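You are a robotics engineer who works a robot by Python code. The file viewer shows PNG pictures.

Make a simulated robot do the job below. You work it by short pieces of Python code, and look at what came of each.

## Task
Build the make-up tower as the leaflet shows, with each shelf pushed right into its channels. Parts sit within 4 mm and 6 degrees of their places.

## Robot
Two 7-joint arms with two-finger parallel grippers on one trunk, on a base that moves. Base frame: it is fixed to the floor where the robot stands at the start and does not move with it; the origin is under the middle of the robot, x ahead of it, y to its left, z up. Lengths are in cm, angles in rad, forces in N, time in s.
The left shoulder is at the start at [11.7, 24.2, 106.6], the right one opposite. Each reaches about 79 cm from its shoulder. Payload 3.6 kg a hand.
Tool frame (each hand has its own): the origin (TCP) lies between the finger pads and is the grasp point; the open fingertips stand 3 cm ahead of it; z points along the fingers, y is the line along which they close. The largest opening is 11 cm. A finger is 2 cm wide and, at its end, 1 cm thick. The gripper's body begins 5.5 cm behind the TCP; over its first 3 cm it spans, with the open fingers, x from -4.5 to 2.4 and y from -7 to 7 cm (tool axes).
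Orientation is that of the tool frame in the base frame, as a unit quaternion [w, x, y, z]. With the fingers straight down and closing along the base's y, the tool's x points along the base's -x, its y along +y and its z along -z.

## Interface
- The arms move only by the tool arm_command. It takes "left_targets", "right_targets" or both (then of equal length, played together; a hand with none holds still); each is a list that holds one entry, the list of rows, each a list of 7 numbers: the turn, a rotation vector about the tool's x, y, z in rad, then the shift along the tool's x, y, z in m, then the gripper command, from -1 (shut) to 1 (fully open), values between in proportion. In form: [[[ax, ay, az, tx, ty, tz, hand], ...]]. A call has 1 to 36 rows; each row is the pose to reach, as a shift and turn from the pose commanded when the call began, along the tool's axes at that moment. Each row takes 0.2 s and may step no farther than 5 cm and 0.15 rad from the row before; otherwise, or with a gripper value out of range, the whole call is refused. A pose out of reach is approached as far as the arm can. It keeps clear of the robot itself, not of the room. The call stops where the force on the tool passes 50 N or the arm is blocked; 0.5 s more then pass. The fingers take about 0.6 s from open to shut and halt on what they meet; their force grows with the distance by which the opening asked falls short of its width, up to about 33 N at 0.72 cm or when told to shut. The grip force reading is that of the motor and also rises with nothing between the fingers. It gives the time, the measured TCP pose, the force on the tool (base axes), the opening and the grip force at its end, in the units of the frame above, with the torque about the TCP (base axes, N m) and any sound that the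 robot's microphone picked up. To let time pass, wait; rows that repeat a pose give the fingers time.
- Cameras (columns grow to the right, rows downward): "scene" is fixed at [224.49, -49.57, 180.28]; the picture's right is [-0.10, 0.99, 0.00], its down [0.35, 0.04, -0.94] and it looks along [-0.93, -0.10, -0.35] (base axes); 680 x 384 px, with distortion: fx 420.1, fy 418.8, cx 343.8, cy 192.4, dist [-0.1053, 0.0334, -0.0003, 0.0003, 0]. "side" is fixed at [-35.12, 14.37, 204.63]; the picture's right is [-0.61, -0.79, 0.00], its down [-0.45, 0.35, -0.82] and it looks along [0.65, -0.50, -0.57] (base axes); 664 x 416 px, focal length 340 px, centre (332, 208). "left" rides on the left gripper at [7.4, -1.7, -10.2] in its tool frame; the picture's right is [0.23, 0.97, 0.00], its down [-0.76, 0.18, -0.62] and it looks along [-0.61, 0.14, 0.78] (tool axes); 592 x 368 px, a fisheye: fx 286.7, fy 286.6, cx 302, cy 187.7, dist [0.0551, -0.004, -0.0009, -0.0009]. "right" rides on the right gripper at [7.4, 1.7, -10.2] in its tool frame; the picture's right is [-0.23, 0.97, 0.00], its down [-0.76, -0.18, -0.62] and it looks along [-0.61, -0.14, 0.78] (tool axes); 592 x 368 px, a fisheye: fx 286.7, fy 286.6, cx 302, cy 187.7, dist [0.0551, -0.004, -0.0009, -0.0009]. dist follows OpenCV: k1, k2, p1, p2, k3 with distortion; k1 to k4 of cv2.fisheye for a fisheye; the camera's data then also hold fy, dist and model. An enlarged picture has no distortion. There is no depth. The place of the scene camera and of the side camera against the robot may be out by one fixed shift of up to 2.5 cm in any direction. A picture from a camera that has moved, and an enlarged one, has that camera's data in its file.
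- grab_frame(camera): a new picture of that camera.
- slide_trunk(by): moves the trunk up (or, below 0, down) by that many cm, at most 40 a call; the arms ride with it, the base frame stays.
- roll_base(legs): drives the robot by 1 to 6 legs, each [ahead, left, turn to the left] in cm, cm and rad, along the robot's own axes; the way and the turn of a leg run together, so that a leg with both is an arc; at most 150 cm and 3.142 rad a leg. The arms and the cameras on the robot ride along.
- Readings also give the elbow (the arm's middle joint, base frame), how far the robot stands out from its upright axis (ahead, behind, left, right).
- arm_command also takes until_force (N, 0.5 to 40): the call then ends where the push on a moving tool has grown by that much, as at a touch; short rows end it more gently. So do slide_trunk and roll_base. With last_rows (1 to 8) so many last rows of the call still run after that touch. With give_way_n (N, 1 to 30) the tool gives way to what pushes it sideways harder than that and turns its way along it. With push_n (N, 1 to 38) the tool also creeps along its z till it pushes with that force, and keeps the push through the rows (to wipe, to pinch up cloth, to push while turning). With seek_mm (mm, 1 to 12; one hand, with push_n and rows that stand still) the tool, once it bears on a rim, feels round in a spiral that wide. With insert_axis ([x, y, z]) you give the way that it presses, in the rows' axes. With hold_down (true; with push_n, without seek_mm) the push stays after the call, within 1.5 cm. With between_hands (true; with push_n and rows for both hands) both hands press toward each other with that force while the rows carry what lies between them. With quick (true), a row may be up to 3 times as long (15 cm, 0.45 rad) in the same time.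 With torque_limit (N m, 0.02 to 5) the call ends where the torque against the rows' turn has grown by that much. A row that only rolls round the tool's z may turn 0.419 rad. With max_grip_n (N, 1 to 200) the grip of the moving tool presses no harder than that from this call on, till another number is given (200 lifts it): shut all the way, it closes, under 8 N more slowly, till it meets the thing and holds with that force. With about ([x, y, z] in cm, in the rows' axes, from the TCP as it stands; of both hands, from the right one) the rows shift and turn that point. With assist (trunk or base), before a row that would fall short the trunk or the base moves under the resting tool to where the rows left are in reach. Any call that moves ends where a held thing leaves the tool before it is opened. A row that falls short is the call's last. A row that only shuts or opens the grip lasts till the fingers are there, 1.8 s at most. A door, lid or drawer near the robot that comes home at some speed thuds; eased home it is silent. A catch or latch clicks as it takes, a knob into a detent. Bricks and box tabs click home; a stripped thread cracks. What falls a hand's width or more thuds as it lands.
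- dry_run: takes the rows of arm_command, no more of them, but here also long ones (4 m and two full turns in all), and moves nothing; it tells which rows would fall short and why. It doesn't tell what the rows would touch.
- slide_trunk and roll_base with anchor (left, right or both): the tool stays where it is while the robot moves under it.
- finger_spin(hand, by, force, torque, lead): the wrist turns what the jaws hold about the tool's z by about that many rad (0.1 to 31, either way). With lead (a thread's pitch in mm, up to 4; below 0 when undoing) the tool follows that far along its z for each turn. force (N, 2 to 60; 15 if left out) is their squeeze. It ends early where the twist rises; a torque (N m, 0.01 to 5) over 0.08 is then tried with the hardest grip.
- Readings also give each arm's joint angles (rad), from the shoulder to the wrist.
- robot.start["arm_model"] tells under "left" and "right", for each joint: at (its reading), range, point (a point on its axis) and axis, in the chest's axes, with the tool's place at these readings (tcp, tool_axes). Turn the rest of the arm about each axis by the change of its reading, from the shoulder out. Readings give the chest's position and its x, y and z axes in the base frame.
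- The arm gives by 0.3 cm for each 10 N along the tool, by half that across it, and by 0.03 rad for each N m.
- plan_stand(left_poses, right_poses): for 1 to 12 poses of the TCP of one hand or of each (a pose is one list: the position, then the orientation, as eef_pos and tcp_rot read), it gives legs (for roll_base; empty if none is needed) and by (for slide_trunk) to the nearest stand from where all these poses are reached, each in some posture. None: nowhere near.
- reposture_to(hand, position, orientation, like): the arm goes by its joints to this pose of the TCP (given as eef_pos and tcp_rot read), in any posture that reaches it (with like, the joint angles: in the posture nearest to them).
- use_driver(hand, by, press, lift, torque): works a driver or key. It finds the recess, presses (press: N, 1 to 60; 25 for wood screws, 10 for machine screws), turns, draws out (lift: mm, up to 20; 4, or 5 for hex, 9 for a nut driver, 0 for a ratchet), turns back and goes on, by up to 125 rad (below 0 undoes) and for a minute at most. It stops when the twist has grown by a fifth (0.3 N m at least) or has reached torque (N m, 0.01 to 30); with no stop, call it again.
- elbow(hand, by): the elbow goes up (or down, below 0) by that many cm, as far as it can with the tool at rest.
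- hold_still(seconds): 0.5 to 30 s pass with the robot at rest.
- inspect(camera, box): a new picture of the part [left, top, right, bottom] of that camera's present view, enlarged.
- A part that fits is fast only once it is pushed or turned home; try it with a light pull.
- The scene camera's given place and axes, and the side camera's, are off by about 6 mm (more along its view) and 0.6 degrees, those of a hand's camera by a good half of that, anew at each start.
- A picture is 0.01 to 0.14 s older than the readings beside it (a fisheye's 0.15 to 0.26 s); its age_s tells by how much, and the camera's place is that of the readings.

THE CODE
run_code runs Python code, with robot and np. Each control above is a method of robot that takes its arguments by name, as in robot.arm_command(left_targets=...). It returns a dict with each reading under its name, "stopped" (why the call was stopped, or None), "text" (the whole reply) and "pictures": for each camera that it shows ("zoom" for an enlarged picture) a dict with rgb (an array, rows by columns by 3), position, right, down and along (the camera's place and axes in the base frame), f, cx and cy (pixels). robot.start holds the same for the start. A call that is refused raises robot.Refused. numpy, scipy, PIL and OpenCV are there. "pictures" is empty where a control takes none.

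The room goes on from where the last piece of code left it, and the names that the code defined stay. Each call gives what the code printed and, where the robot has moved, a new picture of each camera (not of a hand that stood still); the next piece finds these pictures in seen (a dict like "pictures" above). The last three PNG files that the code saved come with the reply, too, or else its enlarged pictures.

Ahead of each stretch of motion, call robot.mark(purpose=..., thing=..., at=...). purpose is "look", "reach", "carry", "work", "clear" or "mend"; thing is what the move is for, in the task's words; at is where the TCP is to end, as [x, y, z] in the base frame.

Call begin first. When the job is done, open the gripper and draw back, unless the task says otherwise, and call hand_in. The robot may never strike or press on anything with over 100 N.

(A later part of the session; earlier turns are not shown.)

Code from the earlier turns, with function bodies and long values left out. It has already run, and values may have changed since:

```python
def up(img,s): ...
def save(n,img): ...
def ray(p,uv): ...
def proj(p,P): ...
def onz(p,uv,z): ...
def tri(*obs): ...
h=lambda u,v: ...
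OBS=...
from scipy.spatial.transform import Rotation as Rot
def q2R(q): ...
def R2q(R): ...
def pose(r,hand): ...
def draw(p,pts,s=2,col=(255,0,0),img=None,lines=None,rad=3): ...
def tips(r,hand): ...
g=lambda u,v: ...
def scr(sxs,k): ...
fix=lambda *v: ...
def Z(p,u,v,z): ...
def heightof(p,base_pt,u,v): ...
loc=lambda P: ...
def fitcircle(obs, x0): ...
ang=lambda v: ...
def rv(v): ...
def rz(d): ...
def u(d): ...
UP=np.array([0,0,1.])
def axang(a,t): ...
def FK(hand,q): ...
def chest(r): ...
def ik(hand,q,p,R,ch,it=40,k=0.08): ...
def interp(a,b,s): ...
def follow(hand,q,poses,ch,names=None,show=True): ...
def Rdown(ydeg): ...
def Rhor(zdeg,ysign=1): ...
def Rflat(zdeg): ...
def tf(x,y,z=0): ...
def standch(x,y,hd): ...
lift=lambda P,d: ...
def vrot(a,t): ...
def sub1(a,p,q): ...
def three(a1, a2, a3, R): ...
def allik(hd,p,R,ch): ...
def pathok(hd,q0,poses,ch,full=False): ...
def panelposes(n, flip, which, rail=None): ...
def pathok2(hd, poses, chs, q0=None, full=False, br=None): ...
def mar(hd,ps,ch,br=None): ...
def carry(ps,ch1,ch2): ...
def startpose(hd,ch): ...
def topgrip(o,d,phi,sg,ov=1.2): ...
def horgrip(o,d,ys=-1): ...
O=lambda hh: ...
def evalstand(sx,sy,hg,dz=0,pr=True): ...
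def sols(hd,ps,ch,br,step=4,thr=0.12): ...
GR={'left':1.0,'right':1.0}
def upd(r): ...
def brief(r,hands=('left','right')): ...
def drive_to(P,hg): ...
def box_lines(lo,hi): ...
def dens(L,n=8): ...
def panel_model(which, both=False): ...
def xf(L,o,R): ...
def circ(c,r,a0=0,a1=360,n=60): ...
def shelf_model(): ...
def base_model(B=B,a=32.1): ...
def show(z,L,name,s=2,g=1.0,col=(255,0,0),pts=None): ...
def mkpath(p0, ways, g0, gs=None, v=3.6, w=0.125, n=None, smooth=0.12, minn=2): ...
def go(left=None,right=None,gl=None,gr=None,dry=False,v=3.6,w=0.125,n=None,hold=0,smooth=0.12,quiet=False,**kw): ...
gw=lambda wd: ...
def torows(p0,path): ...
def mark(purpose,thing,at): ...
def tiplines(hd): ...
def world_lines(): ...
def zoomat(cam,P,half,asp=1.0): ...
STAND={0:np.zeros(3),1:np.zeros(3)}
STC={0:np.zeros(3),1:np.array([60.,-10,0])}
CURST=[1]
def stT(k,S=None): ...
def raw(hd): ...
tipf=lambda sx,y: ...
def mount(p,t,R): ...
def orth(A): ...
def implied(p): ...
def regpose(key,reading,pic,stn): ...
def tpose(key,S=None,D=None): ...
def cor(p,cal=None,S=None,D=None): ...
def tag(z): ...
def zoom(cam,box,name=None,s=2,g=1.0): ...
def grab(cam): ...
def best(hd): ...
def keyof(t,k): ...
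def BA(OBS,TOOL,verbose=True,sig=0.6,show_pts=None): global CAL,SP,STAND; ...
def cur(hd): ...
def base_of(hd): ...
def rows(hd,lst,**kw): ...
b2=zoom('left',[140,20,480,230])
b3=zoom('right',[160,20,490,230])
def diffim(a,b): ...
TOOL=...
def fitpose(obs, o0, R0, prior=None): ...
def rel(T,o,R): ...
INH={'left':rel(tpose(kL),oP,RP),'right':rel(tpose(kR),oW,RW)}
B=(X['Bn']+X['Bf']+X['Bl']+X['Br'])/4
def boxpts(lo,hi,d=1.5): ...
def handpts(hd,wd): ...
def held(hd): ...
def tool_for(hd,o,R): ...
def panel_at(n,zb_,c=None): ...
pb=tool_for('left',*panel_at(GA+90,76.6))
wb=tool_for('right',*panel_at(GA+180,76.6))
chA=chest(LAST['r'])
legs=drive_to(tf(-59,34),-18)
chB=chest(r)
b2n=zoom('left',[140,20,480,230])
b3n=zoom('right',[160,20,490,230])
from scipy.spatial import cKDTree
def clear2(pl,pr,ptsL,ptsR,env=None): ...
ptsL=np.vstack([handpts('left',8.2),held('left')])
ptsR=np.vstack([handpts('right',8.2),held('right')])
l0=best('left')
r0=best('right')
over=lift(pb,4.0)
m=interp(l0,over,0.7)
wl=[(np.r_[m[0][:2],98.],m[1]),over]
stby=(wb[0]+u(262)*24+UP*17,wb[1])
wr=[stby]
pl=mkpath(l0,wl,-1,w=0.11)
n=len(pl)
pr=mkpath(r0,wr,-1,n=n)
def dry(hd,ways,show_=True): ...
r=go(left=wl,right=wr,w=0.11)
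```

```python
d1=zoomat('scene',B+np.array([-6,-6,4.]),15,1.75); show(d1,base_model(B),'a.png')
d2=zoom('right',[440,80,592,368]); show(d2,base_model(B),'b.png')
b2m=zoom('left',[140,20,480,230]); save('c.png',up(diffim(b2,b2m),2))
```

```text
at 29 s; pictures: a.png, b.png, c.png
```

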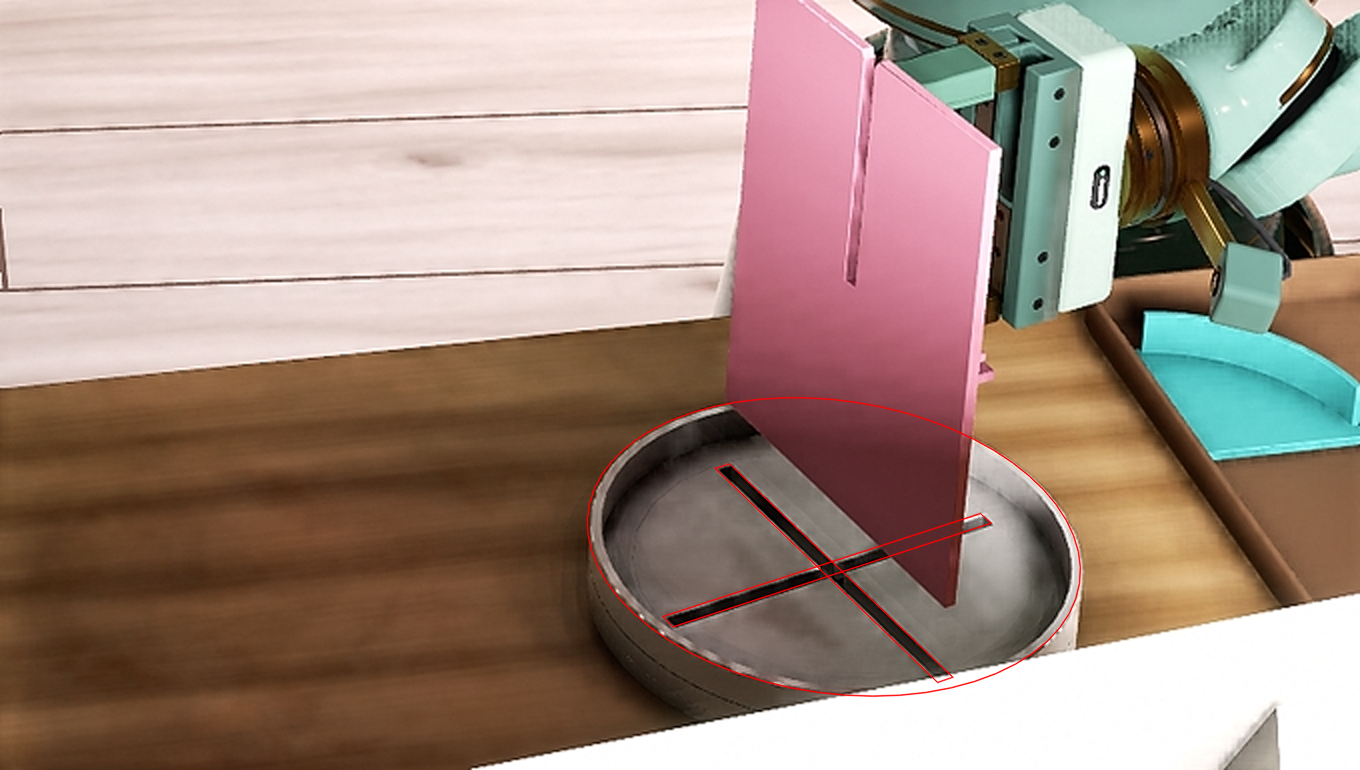

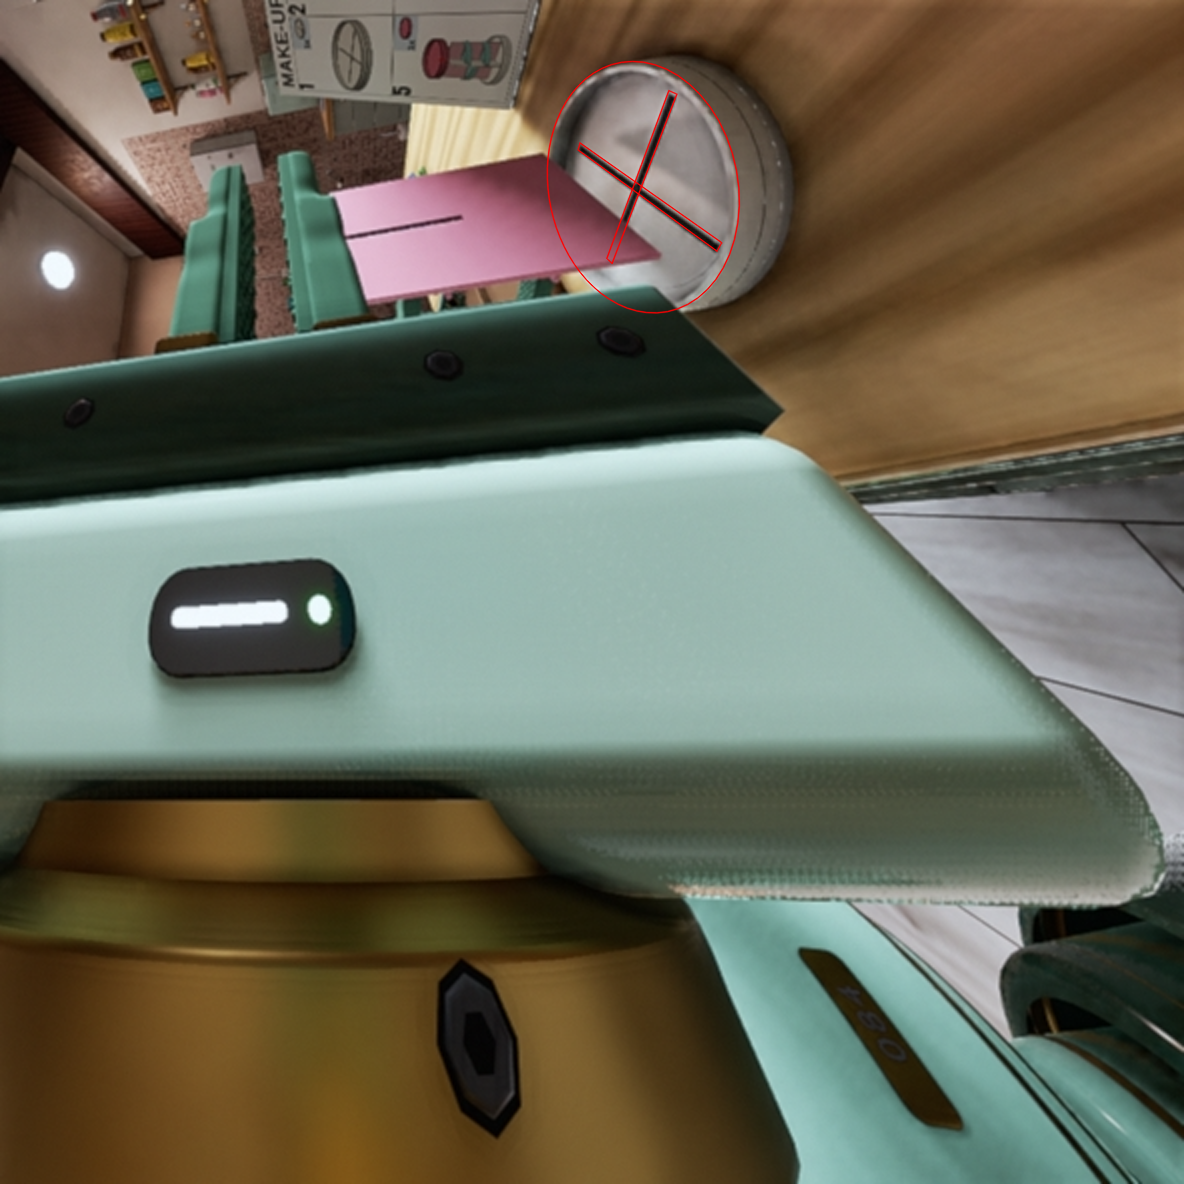

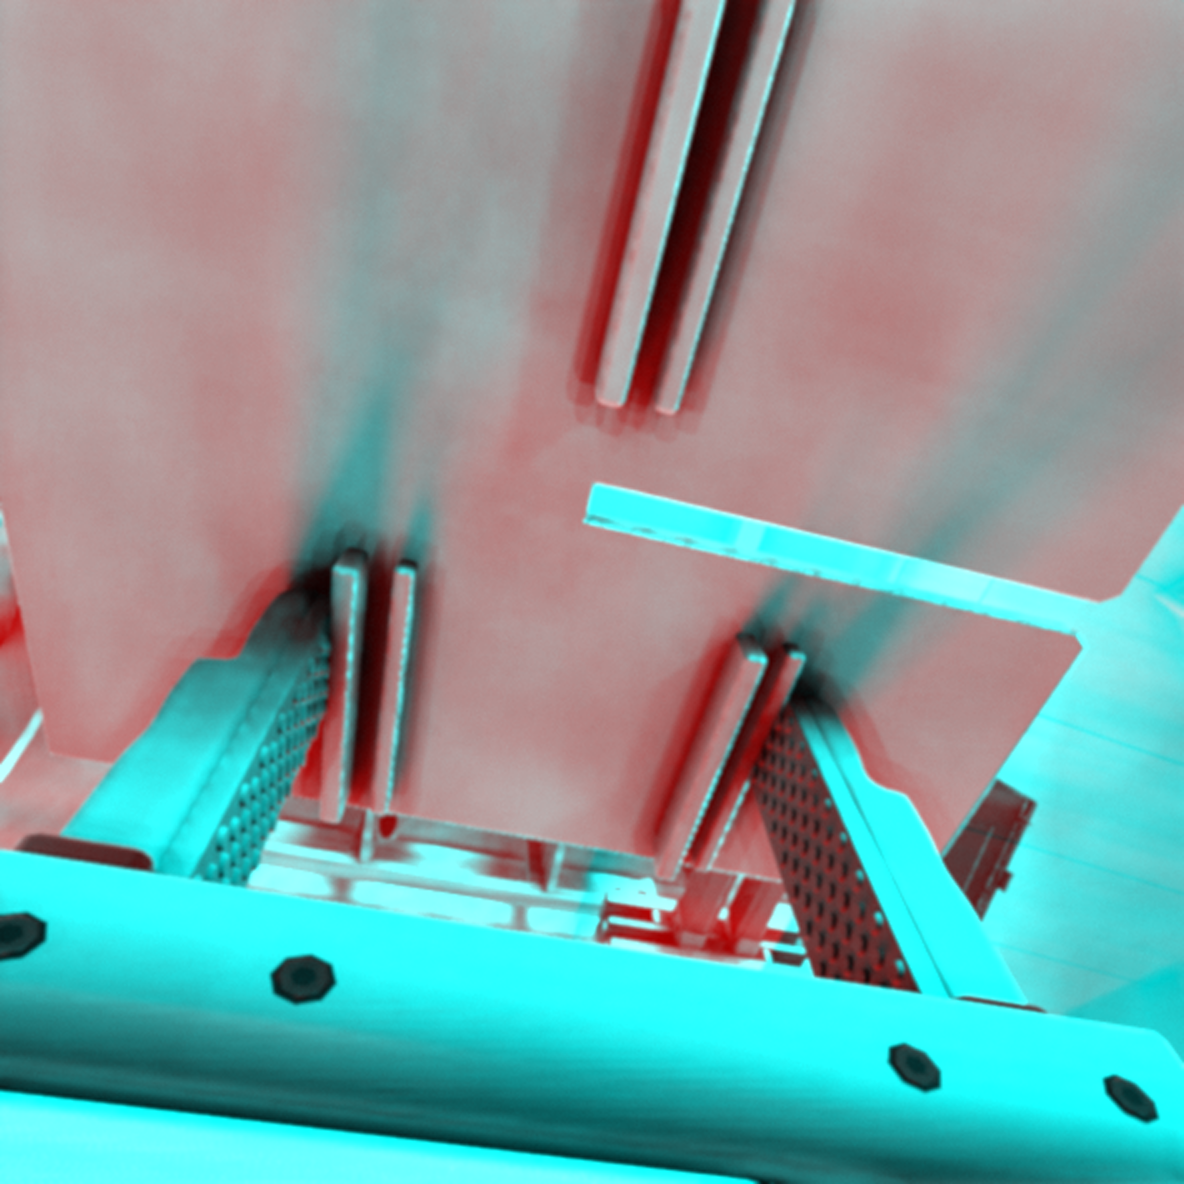

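```python
e1=zoom('side',[280,200,440,380],'a.png')
e2=zoom('scene',[290,230,480,340],'b.png')
e3=zoom('right',[500,130,592,330],'c.png')
```

```text
at 29 s; pictures: a.png, b.png, c.png
```

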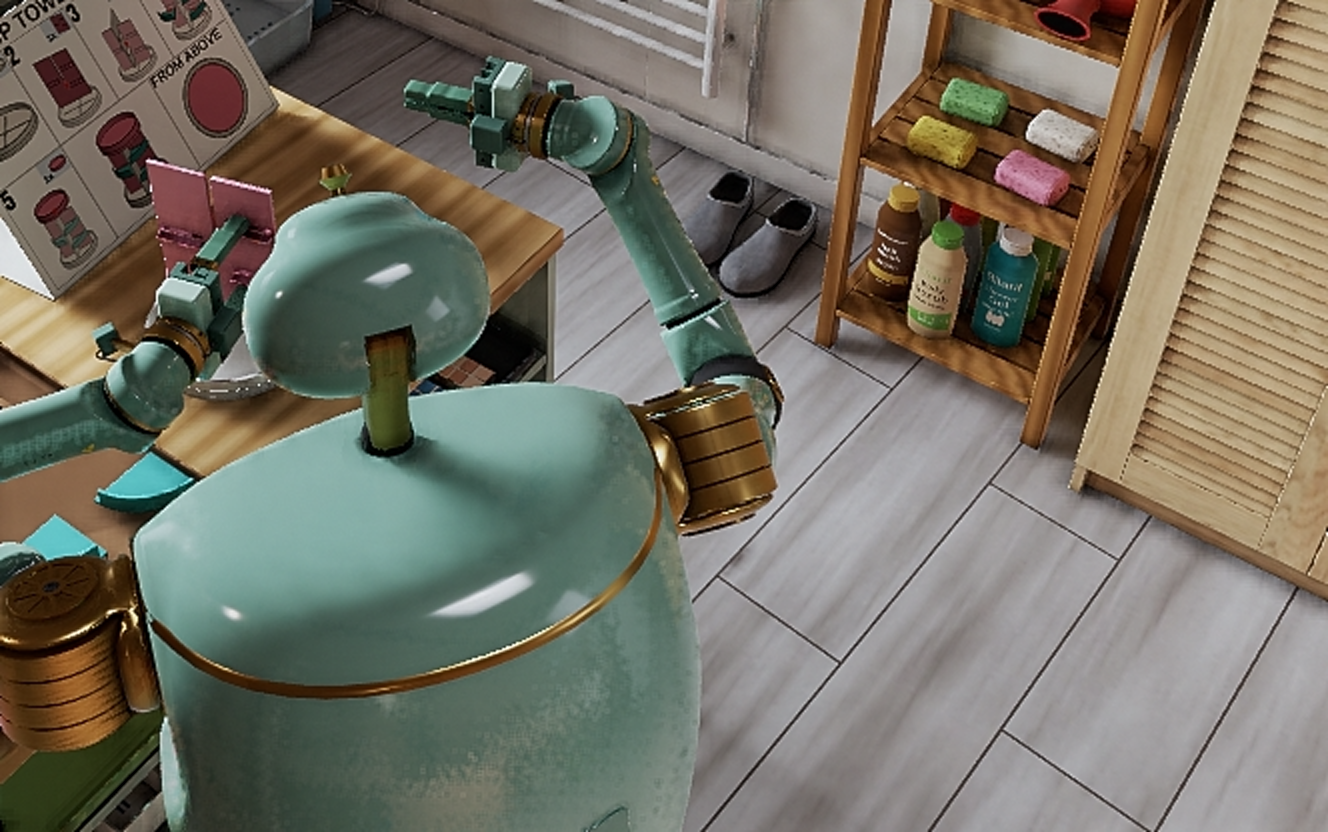

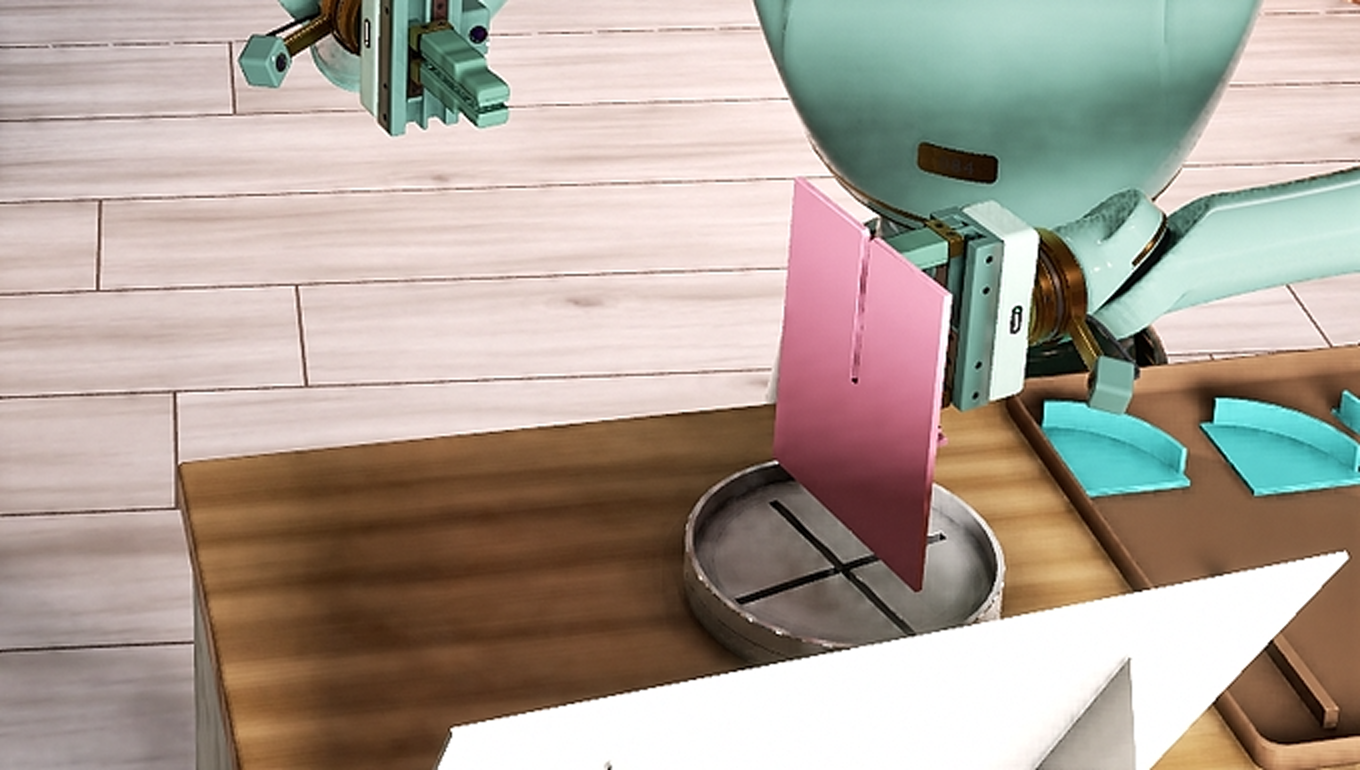

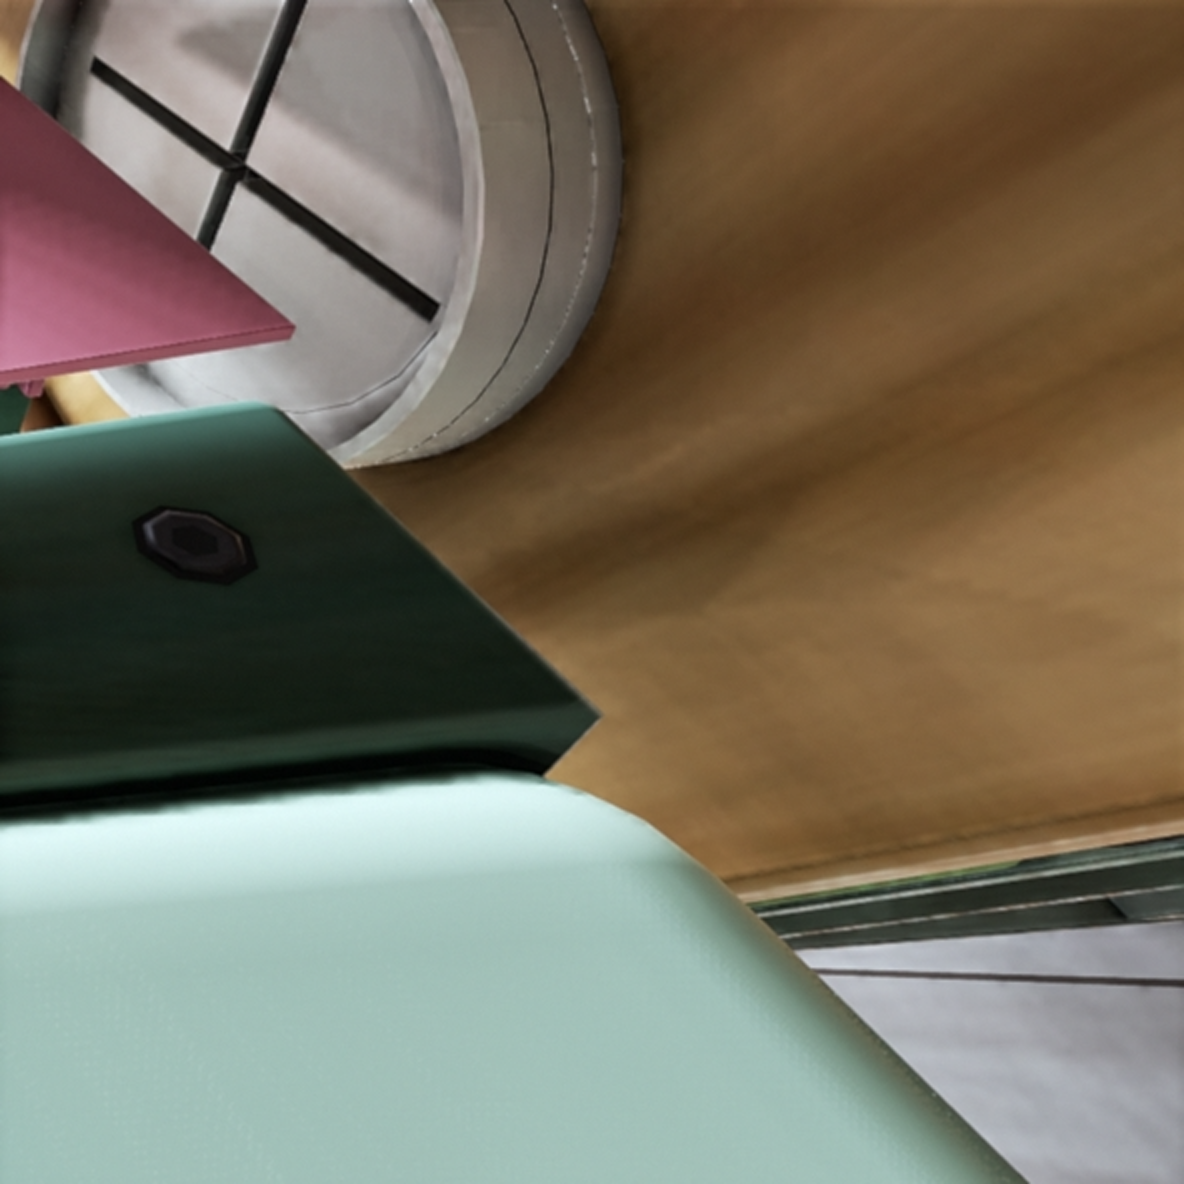

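```python
def inhand(hd):
    T=best(hd); return T[0]+T[1]@INH[hd][0],T[1]@INH[hd][1]
def PL(which,o,R): return xf(panel_model(which,True),o,R)
L=base_model(B)+PL('pink',*inhand('left'))
f1=zoomat('scene',B+np.array([0,0,2.5]),6.5,1.75); show(f1,L,'a.png',g=0.7)
f2=zoom('left',[0,0,200,200]); show(f2,L,'b.png',g=0.8)
f3=zoom('right',[450,85,570,215]); show(f3,L,'c.png',g=0.8)
```

```text
at 29 s; pictures: a.png, b.png, c.png
```

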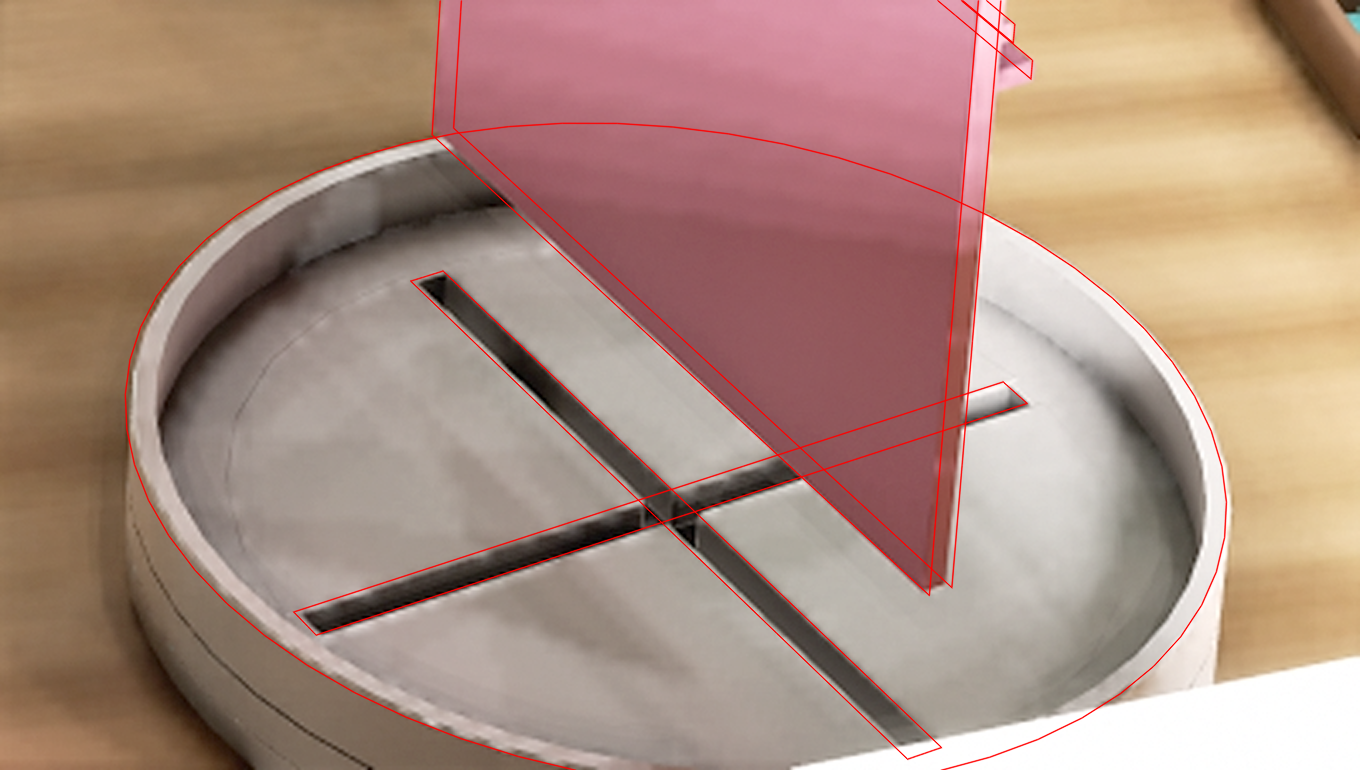

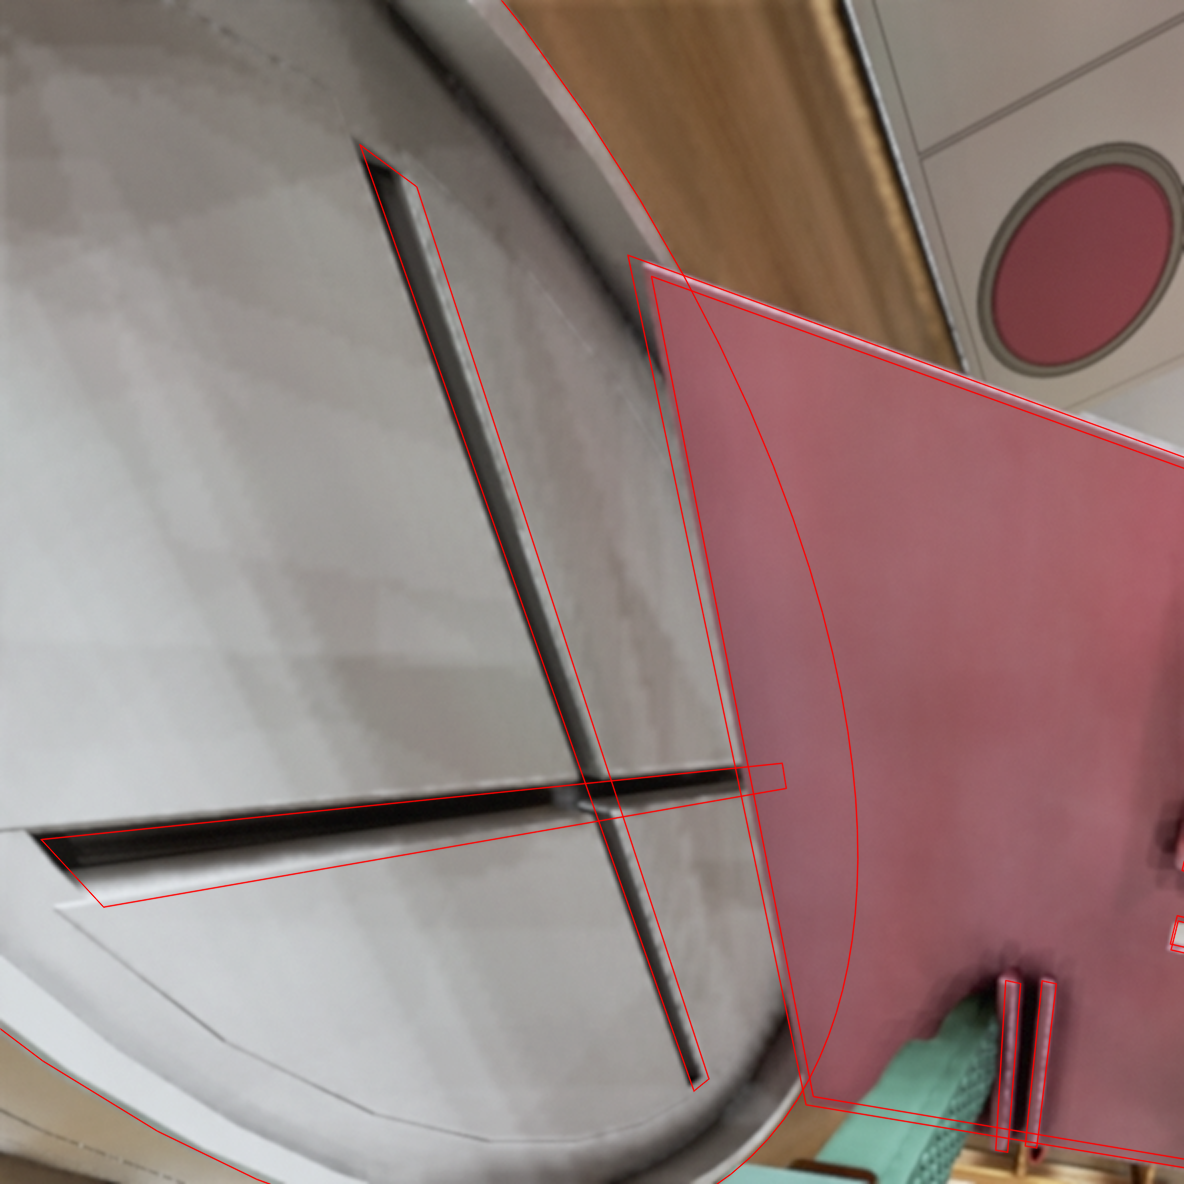

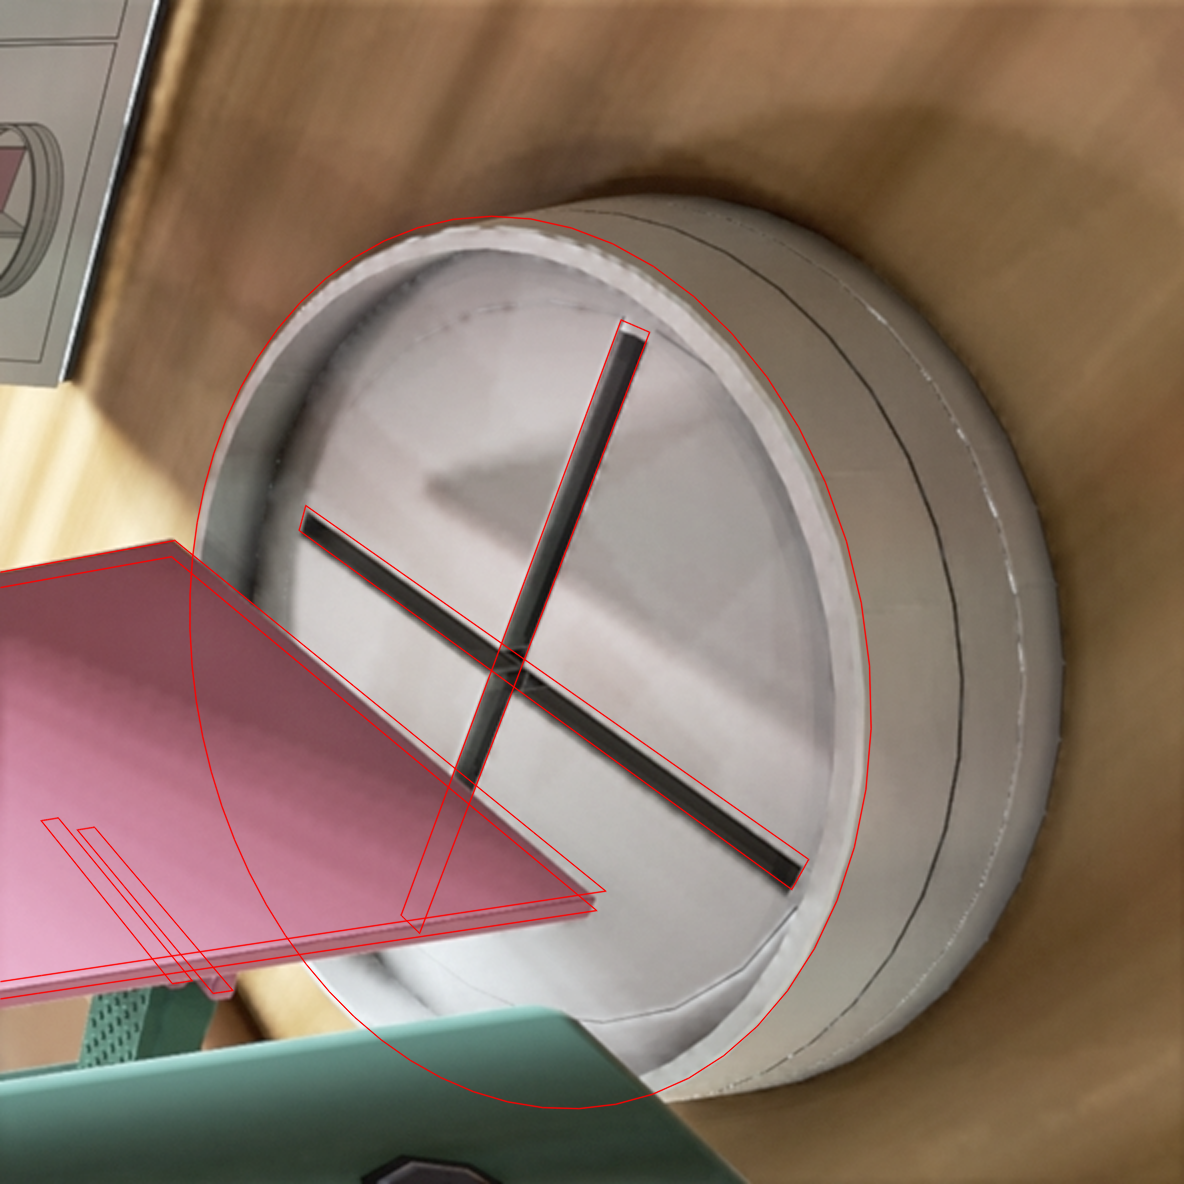

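```python
show(f1,[],'a.png',g=0.7); show(f2,[],'b.png',g=0.8); show(f3,[],'c.png',g=0.8)
```

```text
at 29 s; pictures: a.png, b.png, c.png
```

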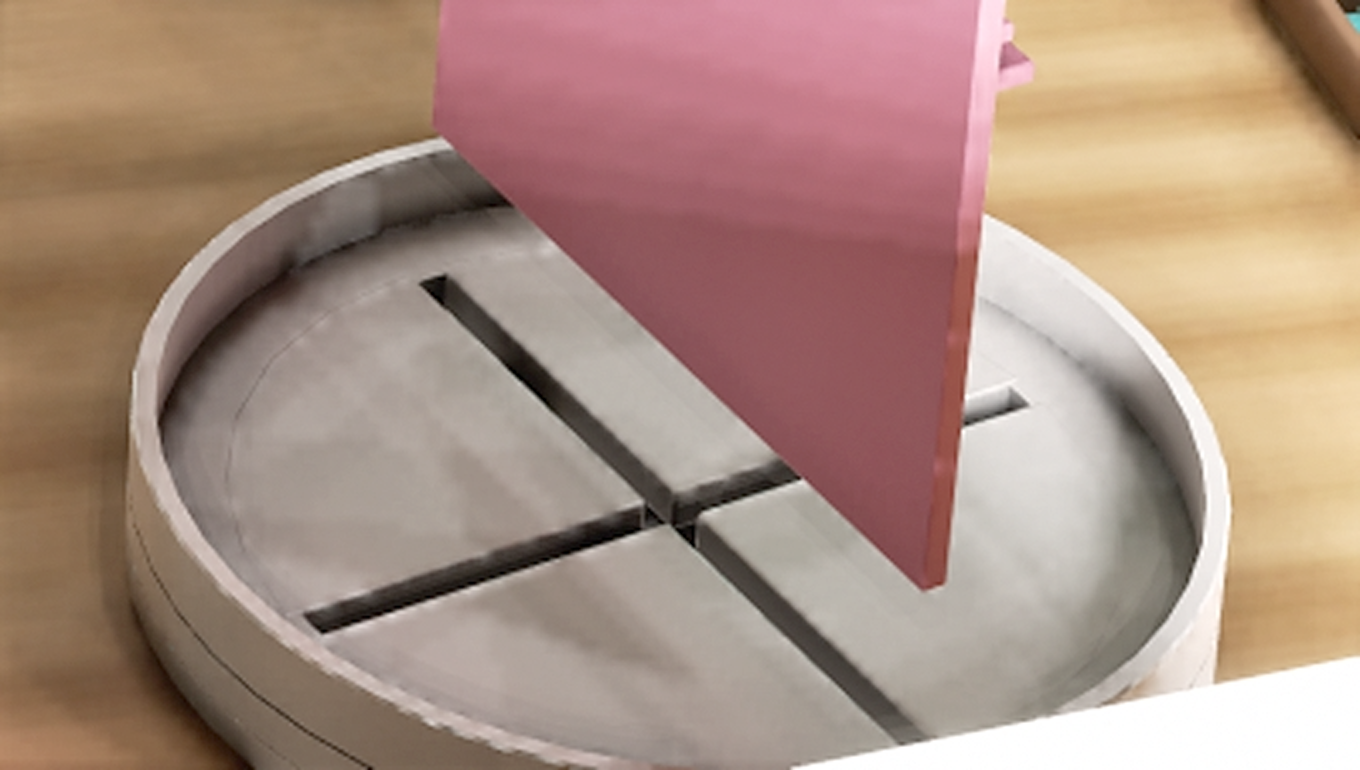

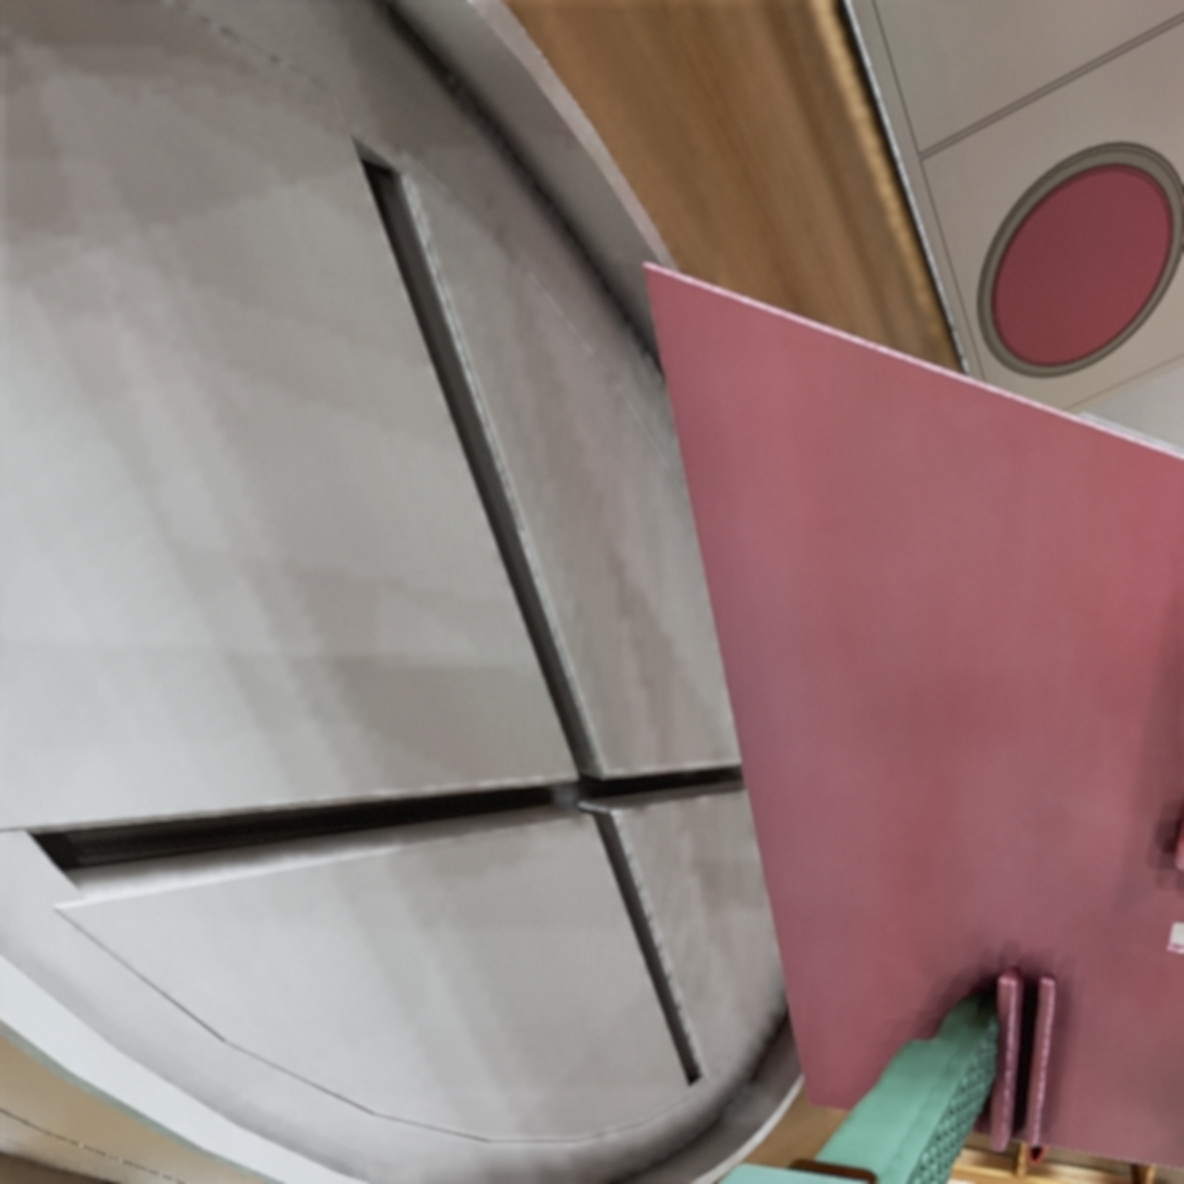

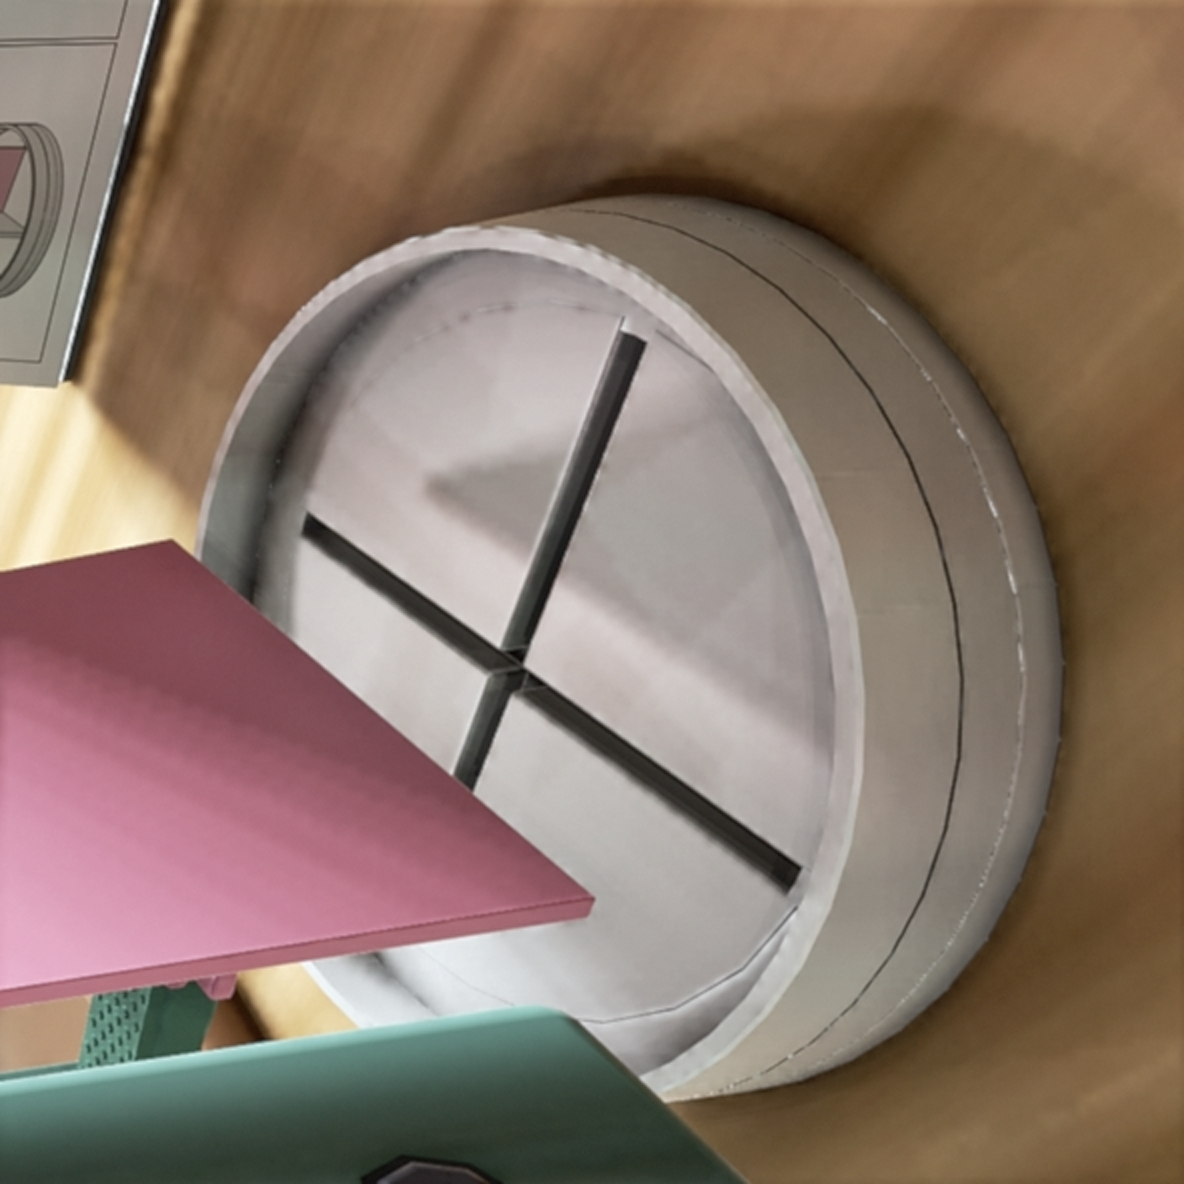

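```python
OBS['Bn']+=[(f1,h(432,280)),(f2,h(694,1083)),(f3,h(795,880))]
OBS['Bf']+=[(f2,h(384,166)),(f3,h(305,523))]
OBS['Bl']+=[(f1,h(1019,397)),(f2,h(57,863))]
OBS['Br']+=[(f1,h(313,623)),(f3,h(635,337))]
OBS['kfb']=[(f1,h(924,591)),(f3,h(173,540))]
OBS['kff']=[(f1,h(944,585)),(f2,h(645,267))]
OBS['knb']=[(f1,h(434,130)),(f3,h(595,899))]
OBS['knf']=[(f3,h(588,916)),(f2,h(809,1103))]
OBS['ktf']=[(d1,h(1001,149))][:0] or None; del OBS['ktf']
X=BA(OBS,TOOL,show_pts=['Bn','Bf','Bl','Br','kfb','kff','knb','knf'])
B=(X['Bn']+X['Bf']+X['Bl']+X['Br'])/4; GA=(ang(X['Bf']-X['Bn'])+ang(X['Bl']-X['Br'])-90)/2; print(B,GA)
Gf=np.c_[u(GA),u(GA+90),UP]
for k in('Bn','Bf','Bl','Br','kfb','kff','knb','knf'): print(k,(X[k]-B)@Gf)
o,R=inhand('left')
for l in[(-7.15,0,-.45),(-7.15,0,0),(7.15,0,-.45),(7.15,0,0),(-7.15,19,0),(7.15,19,0)]: print(l,(o+R@np.array(l)-B)@Gf)
```

```text
scene [0.65 0.63 0.01] [ 0.17  0.55 -0.4 ]
side [-0.52  0.51  0.76] [-0.15  0.02 -0.15]
left [ 0.    0.23 -0.01] [ 0.24 -0.24  0.27]
right [-0.56 -0.05  0.45] [ 0.13  0.3  -0.42]
shift [ 0.26  0.51 -0.58] sp [ 2.31  2.5   4.57 -6.4   0.92  2.92] cost 71.4264772739942 stands {0: (array([0., 0.]), np.float64(0.0)), 1: (array([-0.03,  0.07]), np.float64(-0.08)), 2: (array([-0.04, -0.05]), np.float64(0.17))}
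L0 [0.01 0.   0.  ] [-0.01  0.   -0.04]
L1 [-0.    0.03 -0.02] [0.03 0.01 0.03]
L2 [-0.12 -0.02 -0.02] [-0.03  0.02 -0.05]
L@18.8 [ 0.01 -0.03 -0.02] [-0.04  0.01  0.01]
L@27.3 [-0.03  0.03  0.03] [-0.02  0.01 -0.01]
R0 [-0.01 -0.   -0.  ] [ 0.02 -0.02  0.02]
R1 [ 0.01  0.06 -0.01] [0.08 0.02 0.04]
R2 [-0.02  0.02  0.11] [ 0.   -0.02 -0.01]
R@18.8 [ 0.16 -0.07 -0.03] [ 0.13 -0.04 -0.04]
R@27.3 [ 0.03 -0.03  0.01] [-0.01 -0.05 -0.  ]
Bn [ 77.39 -39.02  77.39] [0.04 0.02] [-0.   -0.01] [-0.    0.01] [-0.01 -0.06] [-0.02 -0.02] [ 0.08 -0.  ] [0.01 0.02]
Bf [ 89.62 -31.36  77.39] [-0.02 -0.  ] [-0.   -0.05] [-0.02 -0.04] [0.01 0.01] [-0.01  0.01]
Bl [ 79.68 -29.06  77.38] [0.02 0.03] [ 0.03 -0.02] [0.02 0.01] [-0.    0.01] [-0.01  0.04] [-0.07 -0.02] [-0.01  0.  ]
Br [ 87.36 -41.34  77.42] [ 0.04 -0.02] [-0.01  0.  ] [ 0.01 -0.  ] [-0.01  0.01] [-0.09  0.  ] [-0.   -0.04]
kfb [ 89.69 -31.61  80.57] [-0.01  0.01] [-0.01  0.02]
kff [ 89.47 -31.29  80.59] [-0.02 -0.02] [-0.01 -0.01]
knb [ 77.58 -39.14  80.59] [ 0.01 -0.01] [ 0.   -0.01]
knf [ 77.36 -38.84  80.6 ] [-0.   -0.01] [-0.01  0.03]
[[0.1, -0.1], [0.0, -0.0], [-0.2, 0.1], [-0.0, -0.3], [0.3, -0.2], [0.2, -0.1], [-0.3, 0.1], [-0.2, 0.2], [-0.7, -0.0], [-0.2, 0.1], [0.0, 0.0], [0.3, -0.0], [-0.0, -0.3], [0.1, 0.4], [-0.3, 0.4], [-0.1, -0.2], [0.0, 0.3], [0.2, 0.4], [0.1, 0.0], [0.1, 0.3], [0.1, -0.1], [0.4, 0.0], [0.7, 0.2], [-0.3, 0.3], [1.0, -0.3], [0.5, 0.4], [1.0, -1.4], [-0.8, -0.2], [0.9, -1.8], [0.3, 0.1], [-0.2, 0.6], [-0.2, 0.6], [-0.8, 0.5], [-0.5, 0.1], [-0.1, 0.1], [-0.5, -0.1], [0.4, 0.1], [-0.4, -0.6], [-0.1, -0.2], [1.6, 1.0], [1.1, 1.6], [-1.6, -0.2], [-1.5, -0.1], [1.5, -0.0], [1.6, 0.2], [-1.8, 1.5], [-2.1, 0.7], [-0.1, -0.3], [1.0, 0.0], [-0.2, 1.0], [-0.5, 1.1], [-0.7, 0.1], [-1.0, 0.2], [-1.0, 0.3], [0.2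, -0.3]]
[ 83.51 -35.2   77.4 ] 32.03478950093823
Bn [-7.22  0.01 -0.  ]
Bf [ 7.21  0.01 -0.  ]
Bl [ 0.01  7.23 -0.02]
Br [ 0.   -7.25  0.02]
kfb [ 7.13 -0.24  3.18]
kff [7.12 0.15 3.19]
knb [-7.12 -0.2   3.2 ]
knf [-7.14  0.17  3.21]
(-7.15, 0, -0.45) [ 7.12 -0.09  3.12]
(-7.15, 0, 0) [7.12 0.36 3.12]
(7.15, 0, -0.45) [-7.18 -0.24  3.12]
(7.15, 0, 0) [-7.18  0.21  3.13]
(-7.15, 19, 0) [ 7.13  0.26 22.12]
(7.15, 19, 0) [-7.17  0.1  22.13]
at 29 s; pictures: none, as the robot has not moved
```

```python
def slide(hd,steps,R=None,**kw):
    # steps: list of world offsets (cm) from the present pose
    T=best(hd); lst=[]
    for i,d in enumerate(steps):
        w=np.zeros(3) if R is None else T[1].T@(np.array(R)*min(1,(i+1)/max(1,min(4,len(steps)))))
        lst.append([*w,*(T[1].T@np.array(d,float)/100),GR[hd]])
    r=rows(hd,lst,**kw); brief(r,(hd,)); print('moved',best(hd)[0]-T[0]); return r
hov=best('left')
mark('carry','pink panel',hov[0]-UP*4)
zs_=[.4,.9,1.4,1.9,2.3,2.6,2.85,3.05,3.2,3.35,3.5,3.65,3.8,3.95,4.1,4.25,4.4,4.55,4.7]
r=slide('left',[u(GA+90)*0.03-UP*z for z in zs_],until_force=3)
f1=zoomat('scene',B+np.array([0,0,1.5]),6.5,1.75); show(f1,[],'a.png',g=0.7)
f2=zoom('left',[0,0,200,200]); show(f2,[],'b.png',g=0.8)
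```

```text
t 31.5 stopped: stopped in row 12 (left hand): the force on the tool changed by as much as was asked; the commanded pose now lies on the row's line, as far along as the tool got
left [78.86, -34.26, 86.96] F [0.5, 0.1, -1.7] T [0.02, 0.06, 0.02] w 8.19 g 26.5 q [1.461, 0.649, -1.712, 1.78, -0.709, -0.672, 0.733] el [64.36, 9.18, 96.22]
  > left joints allow a turn about the tool's z of: [4.538, -5.236]
  > stopped in row 12 (left hand): the force on the tool changed by as much as was asked; the commanded pose now lies on the row's line, as far along as the tool got
moved [ 0.07 -0.11 -3.29]
at 31 s; pictures: scene, right, left, side, a.png, b.png
```

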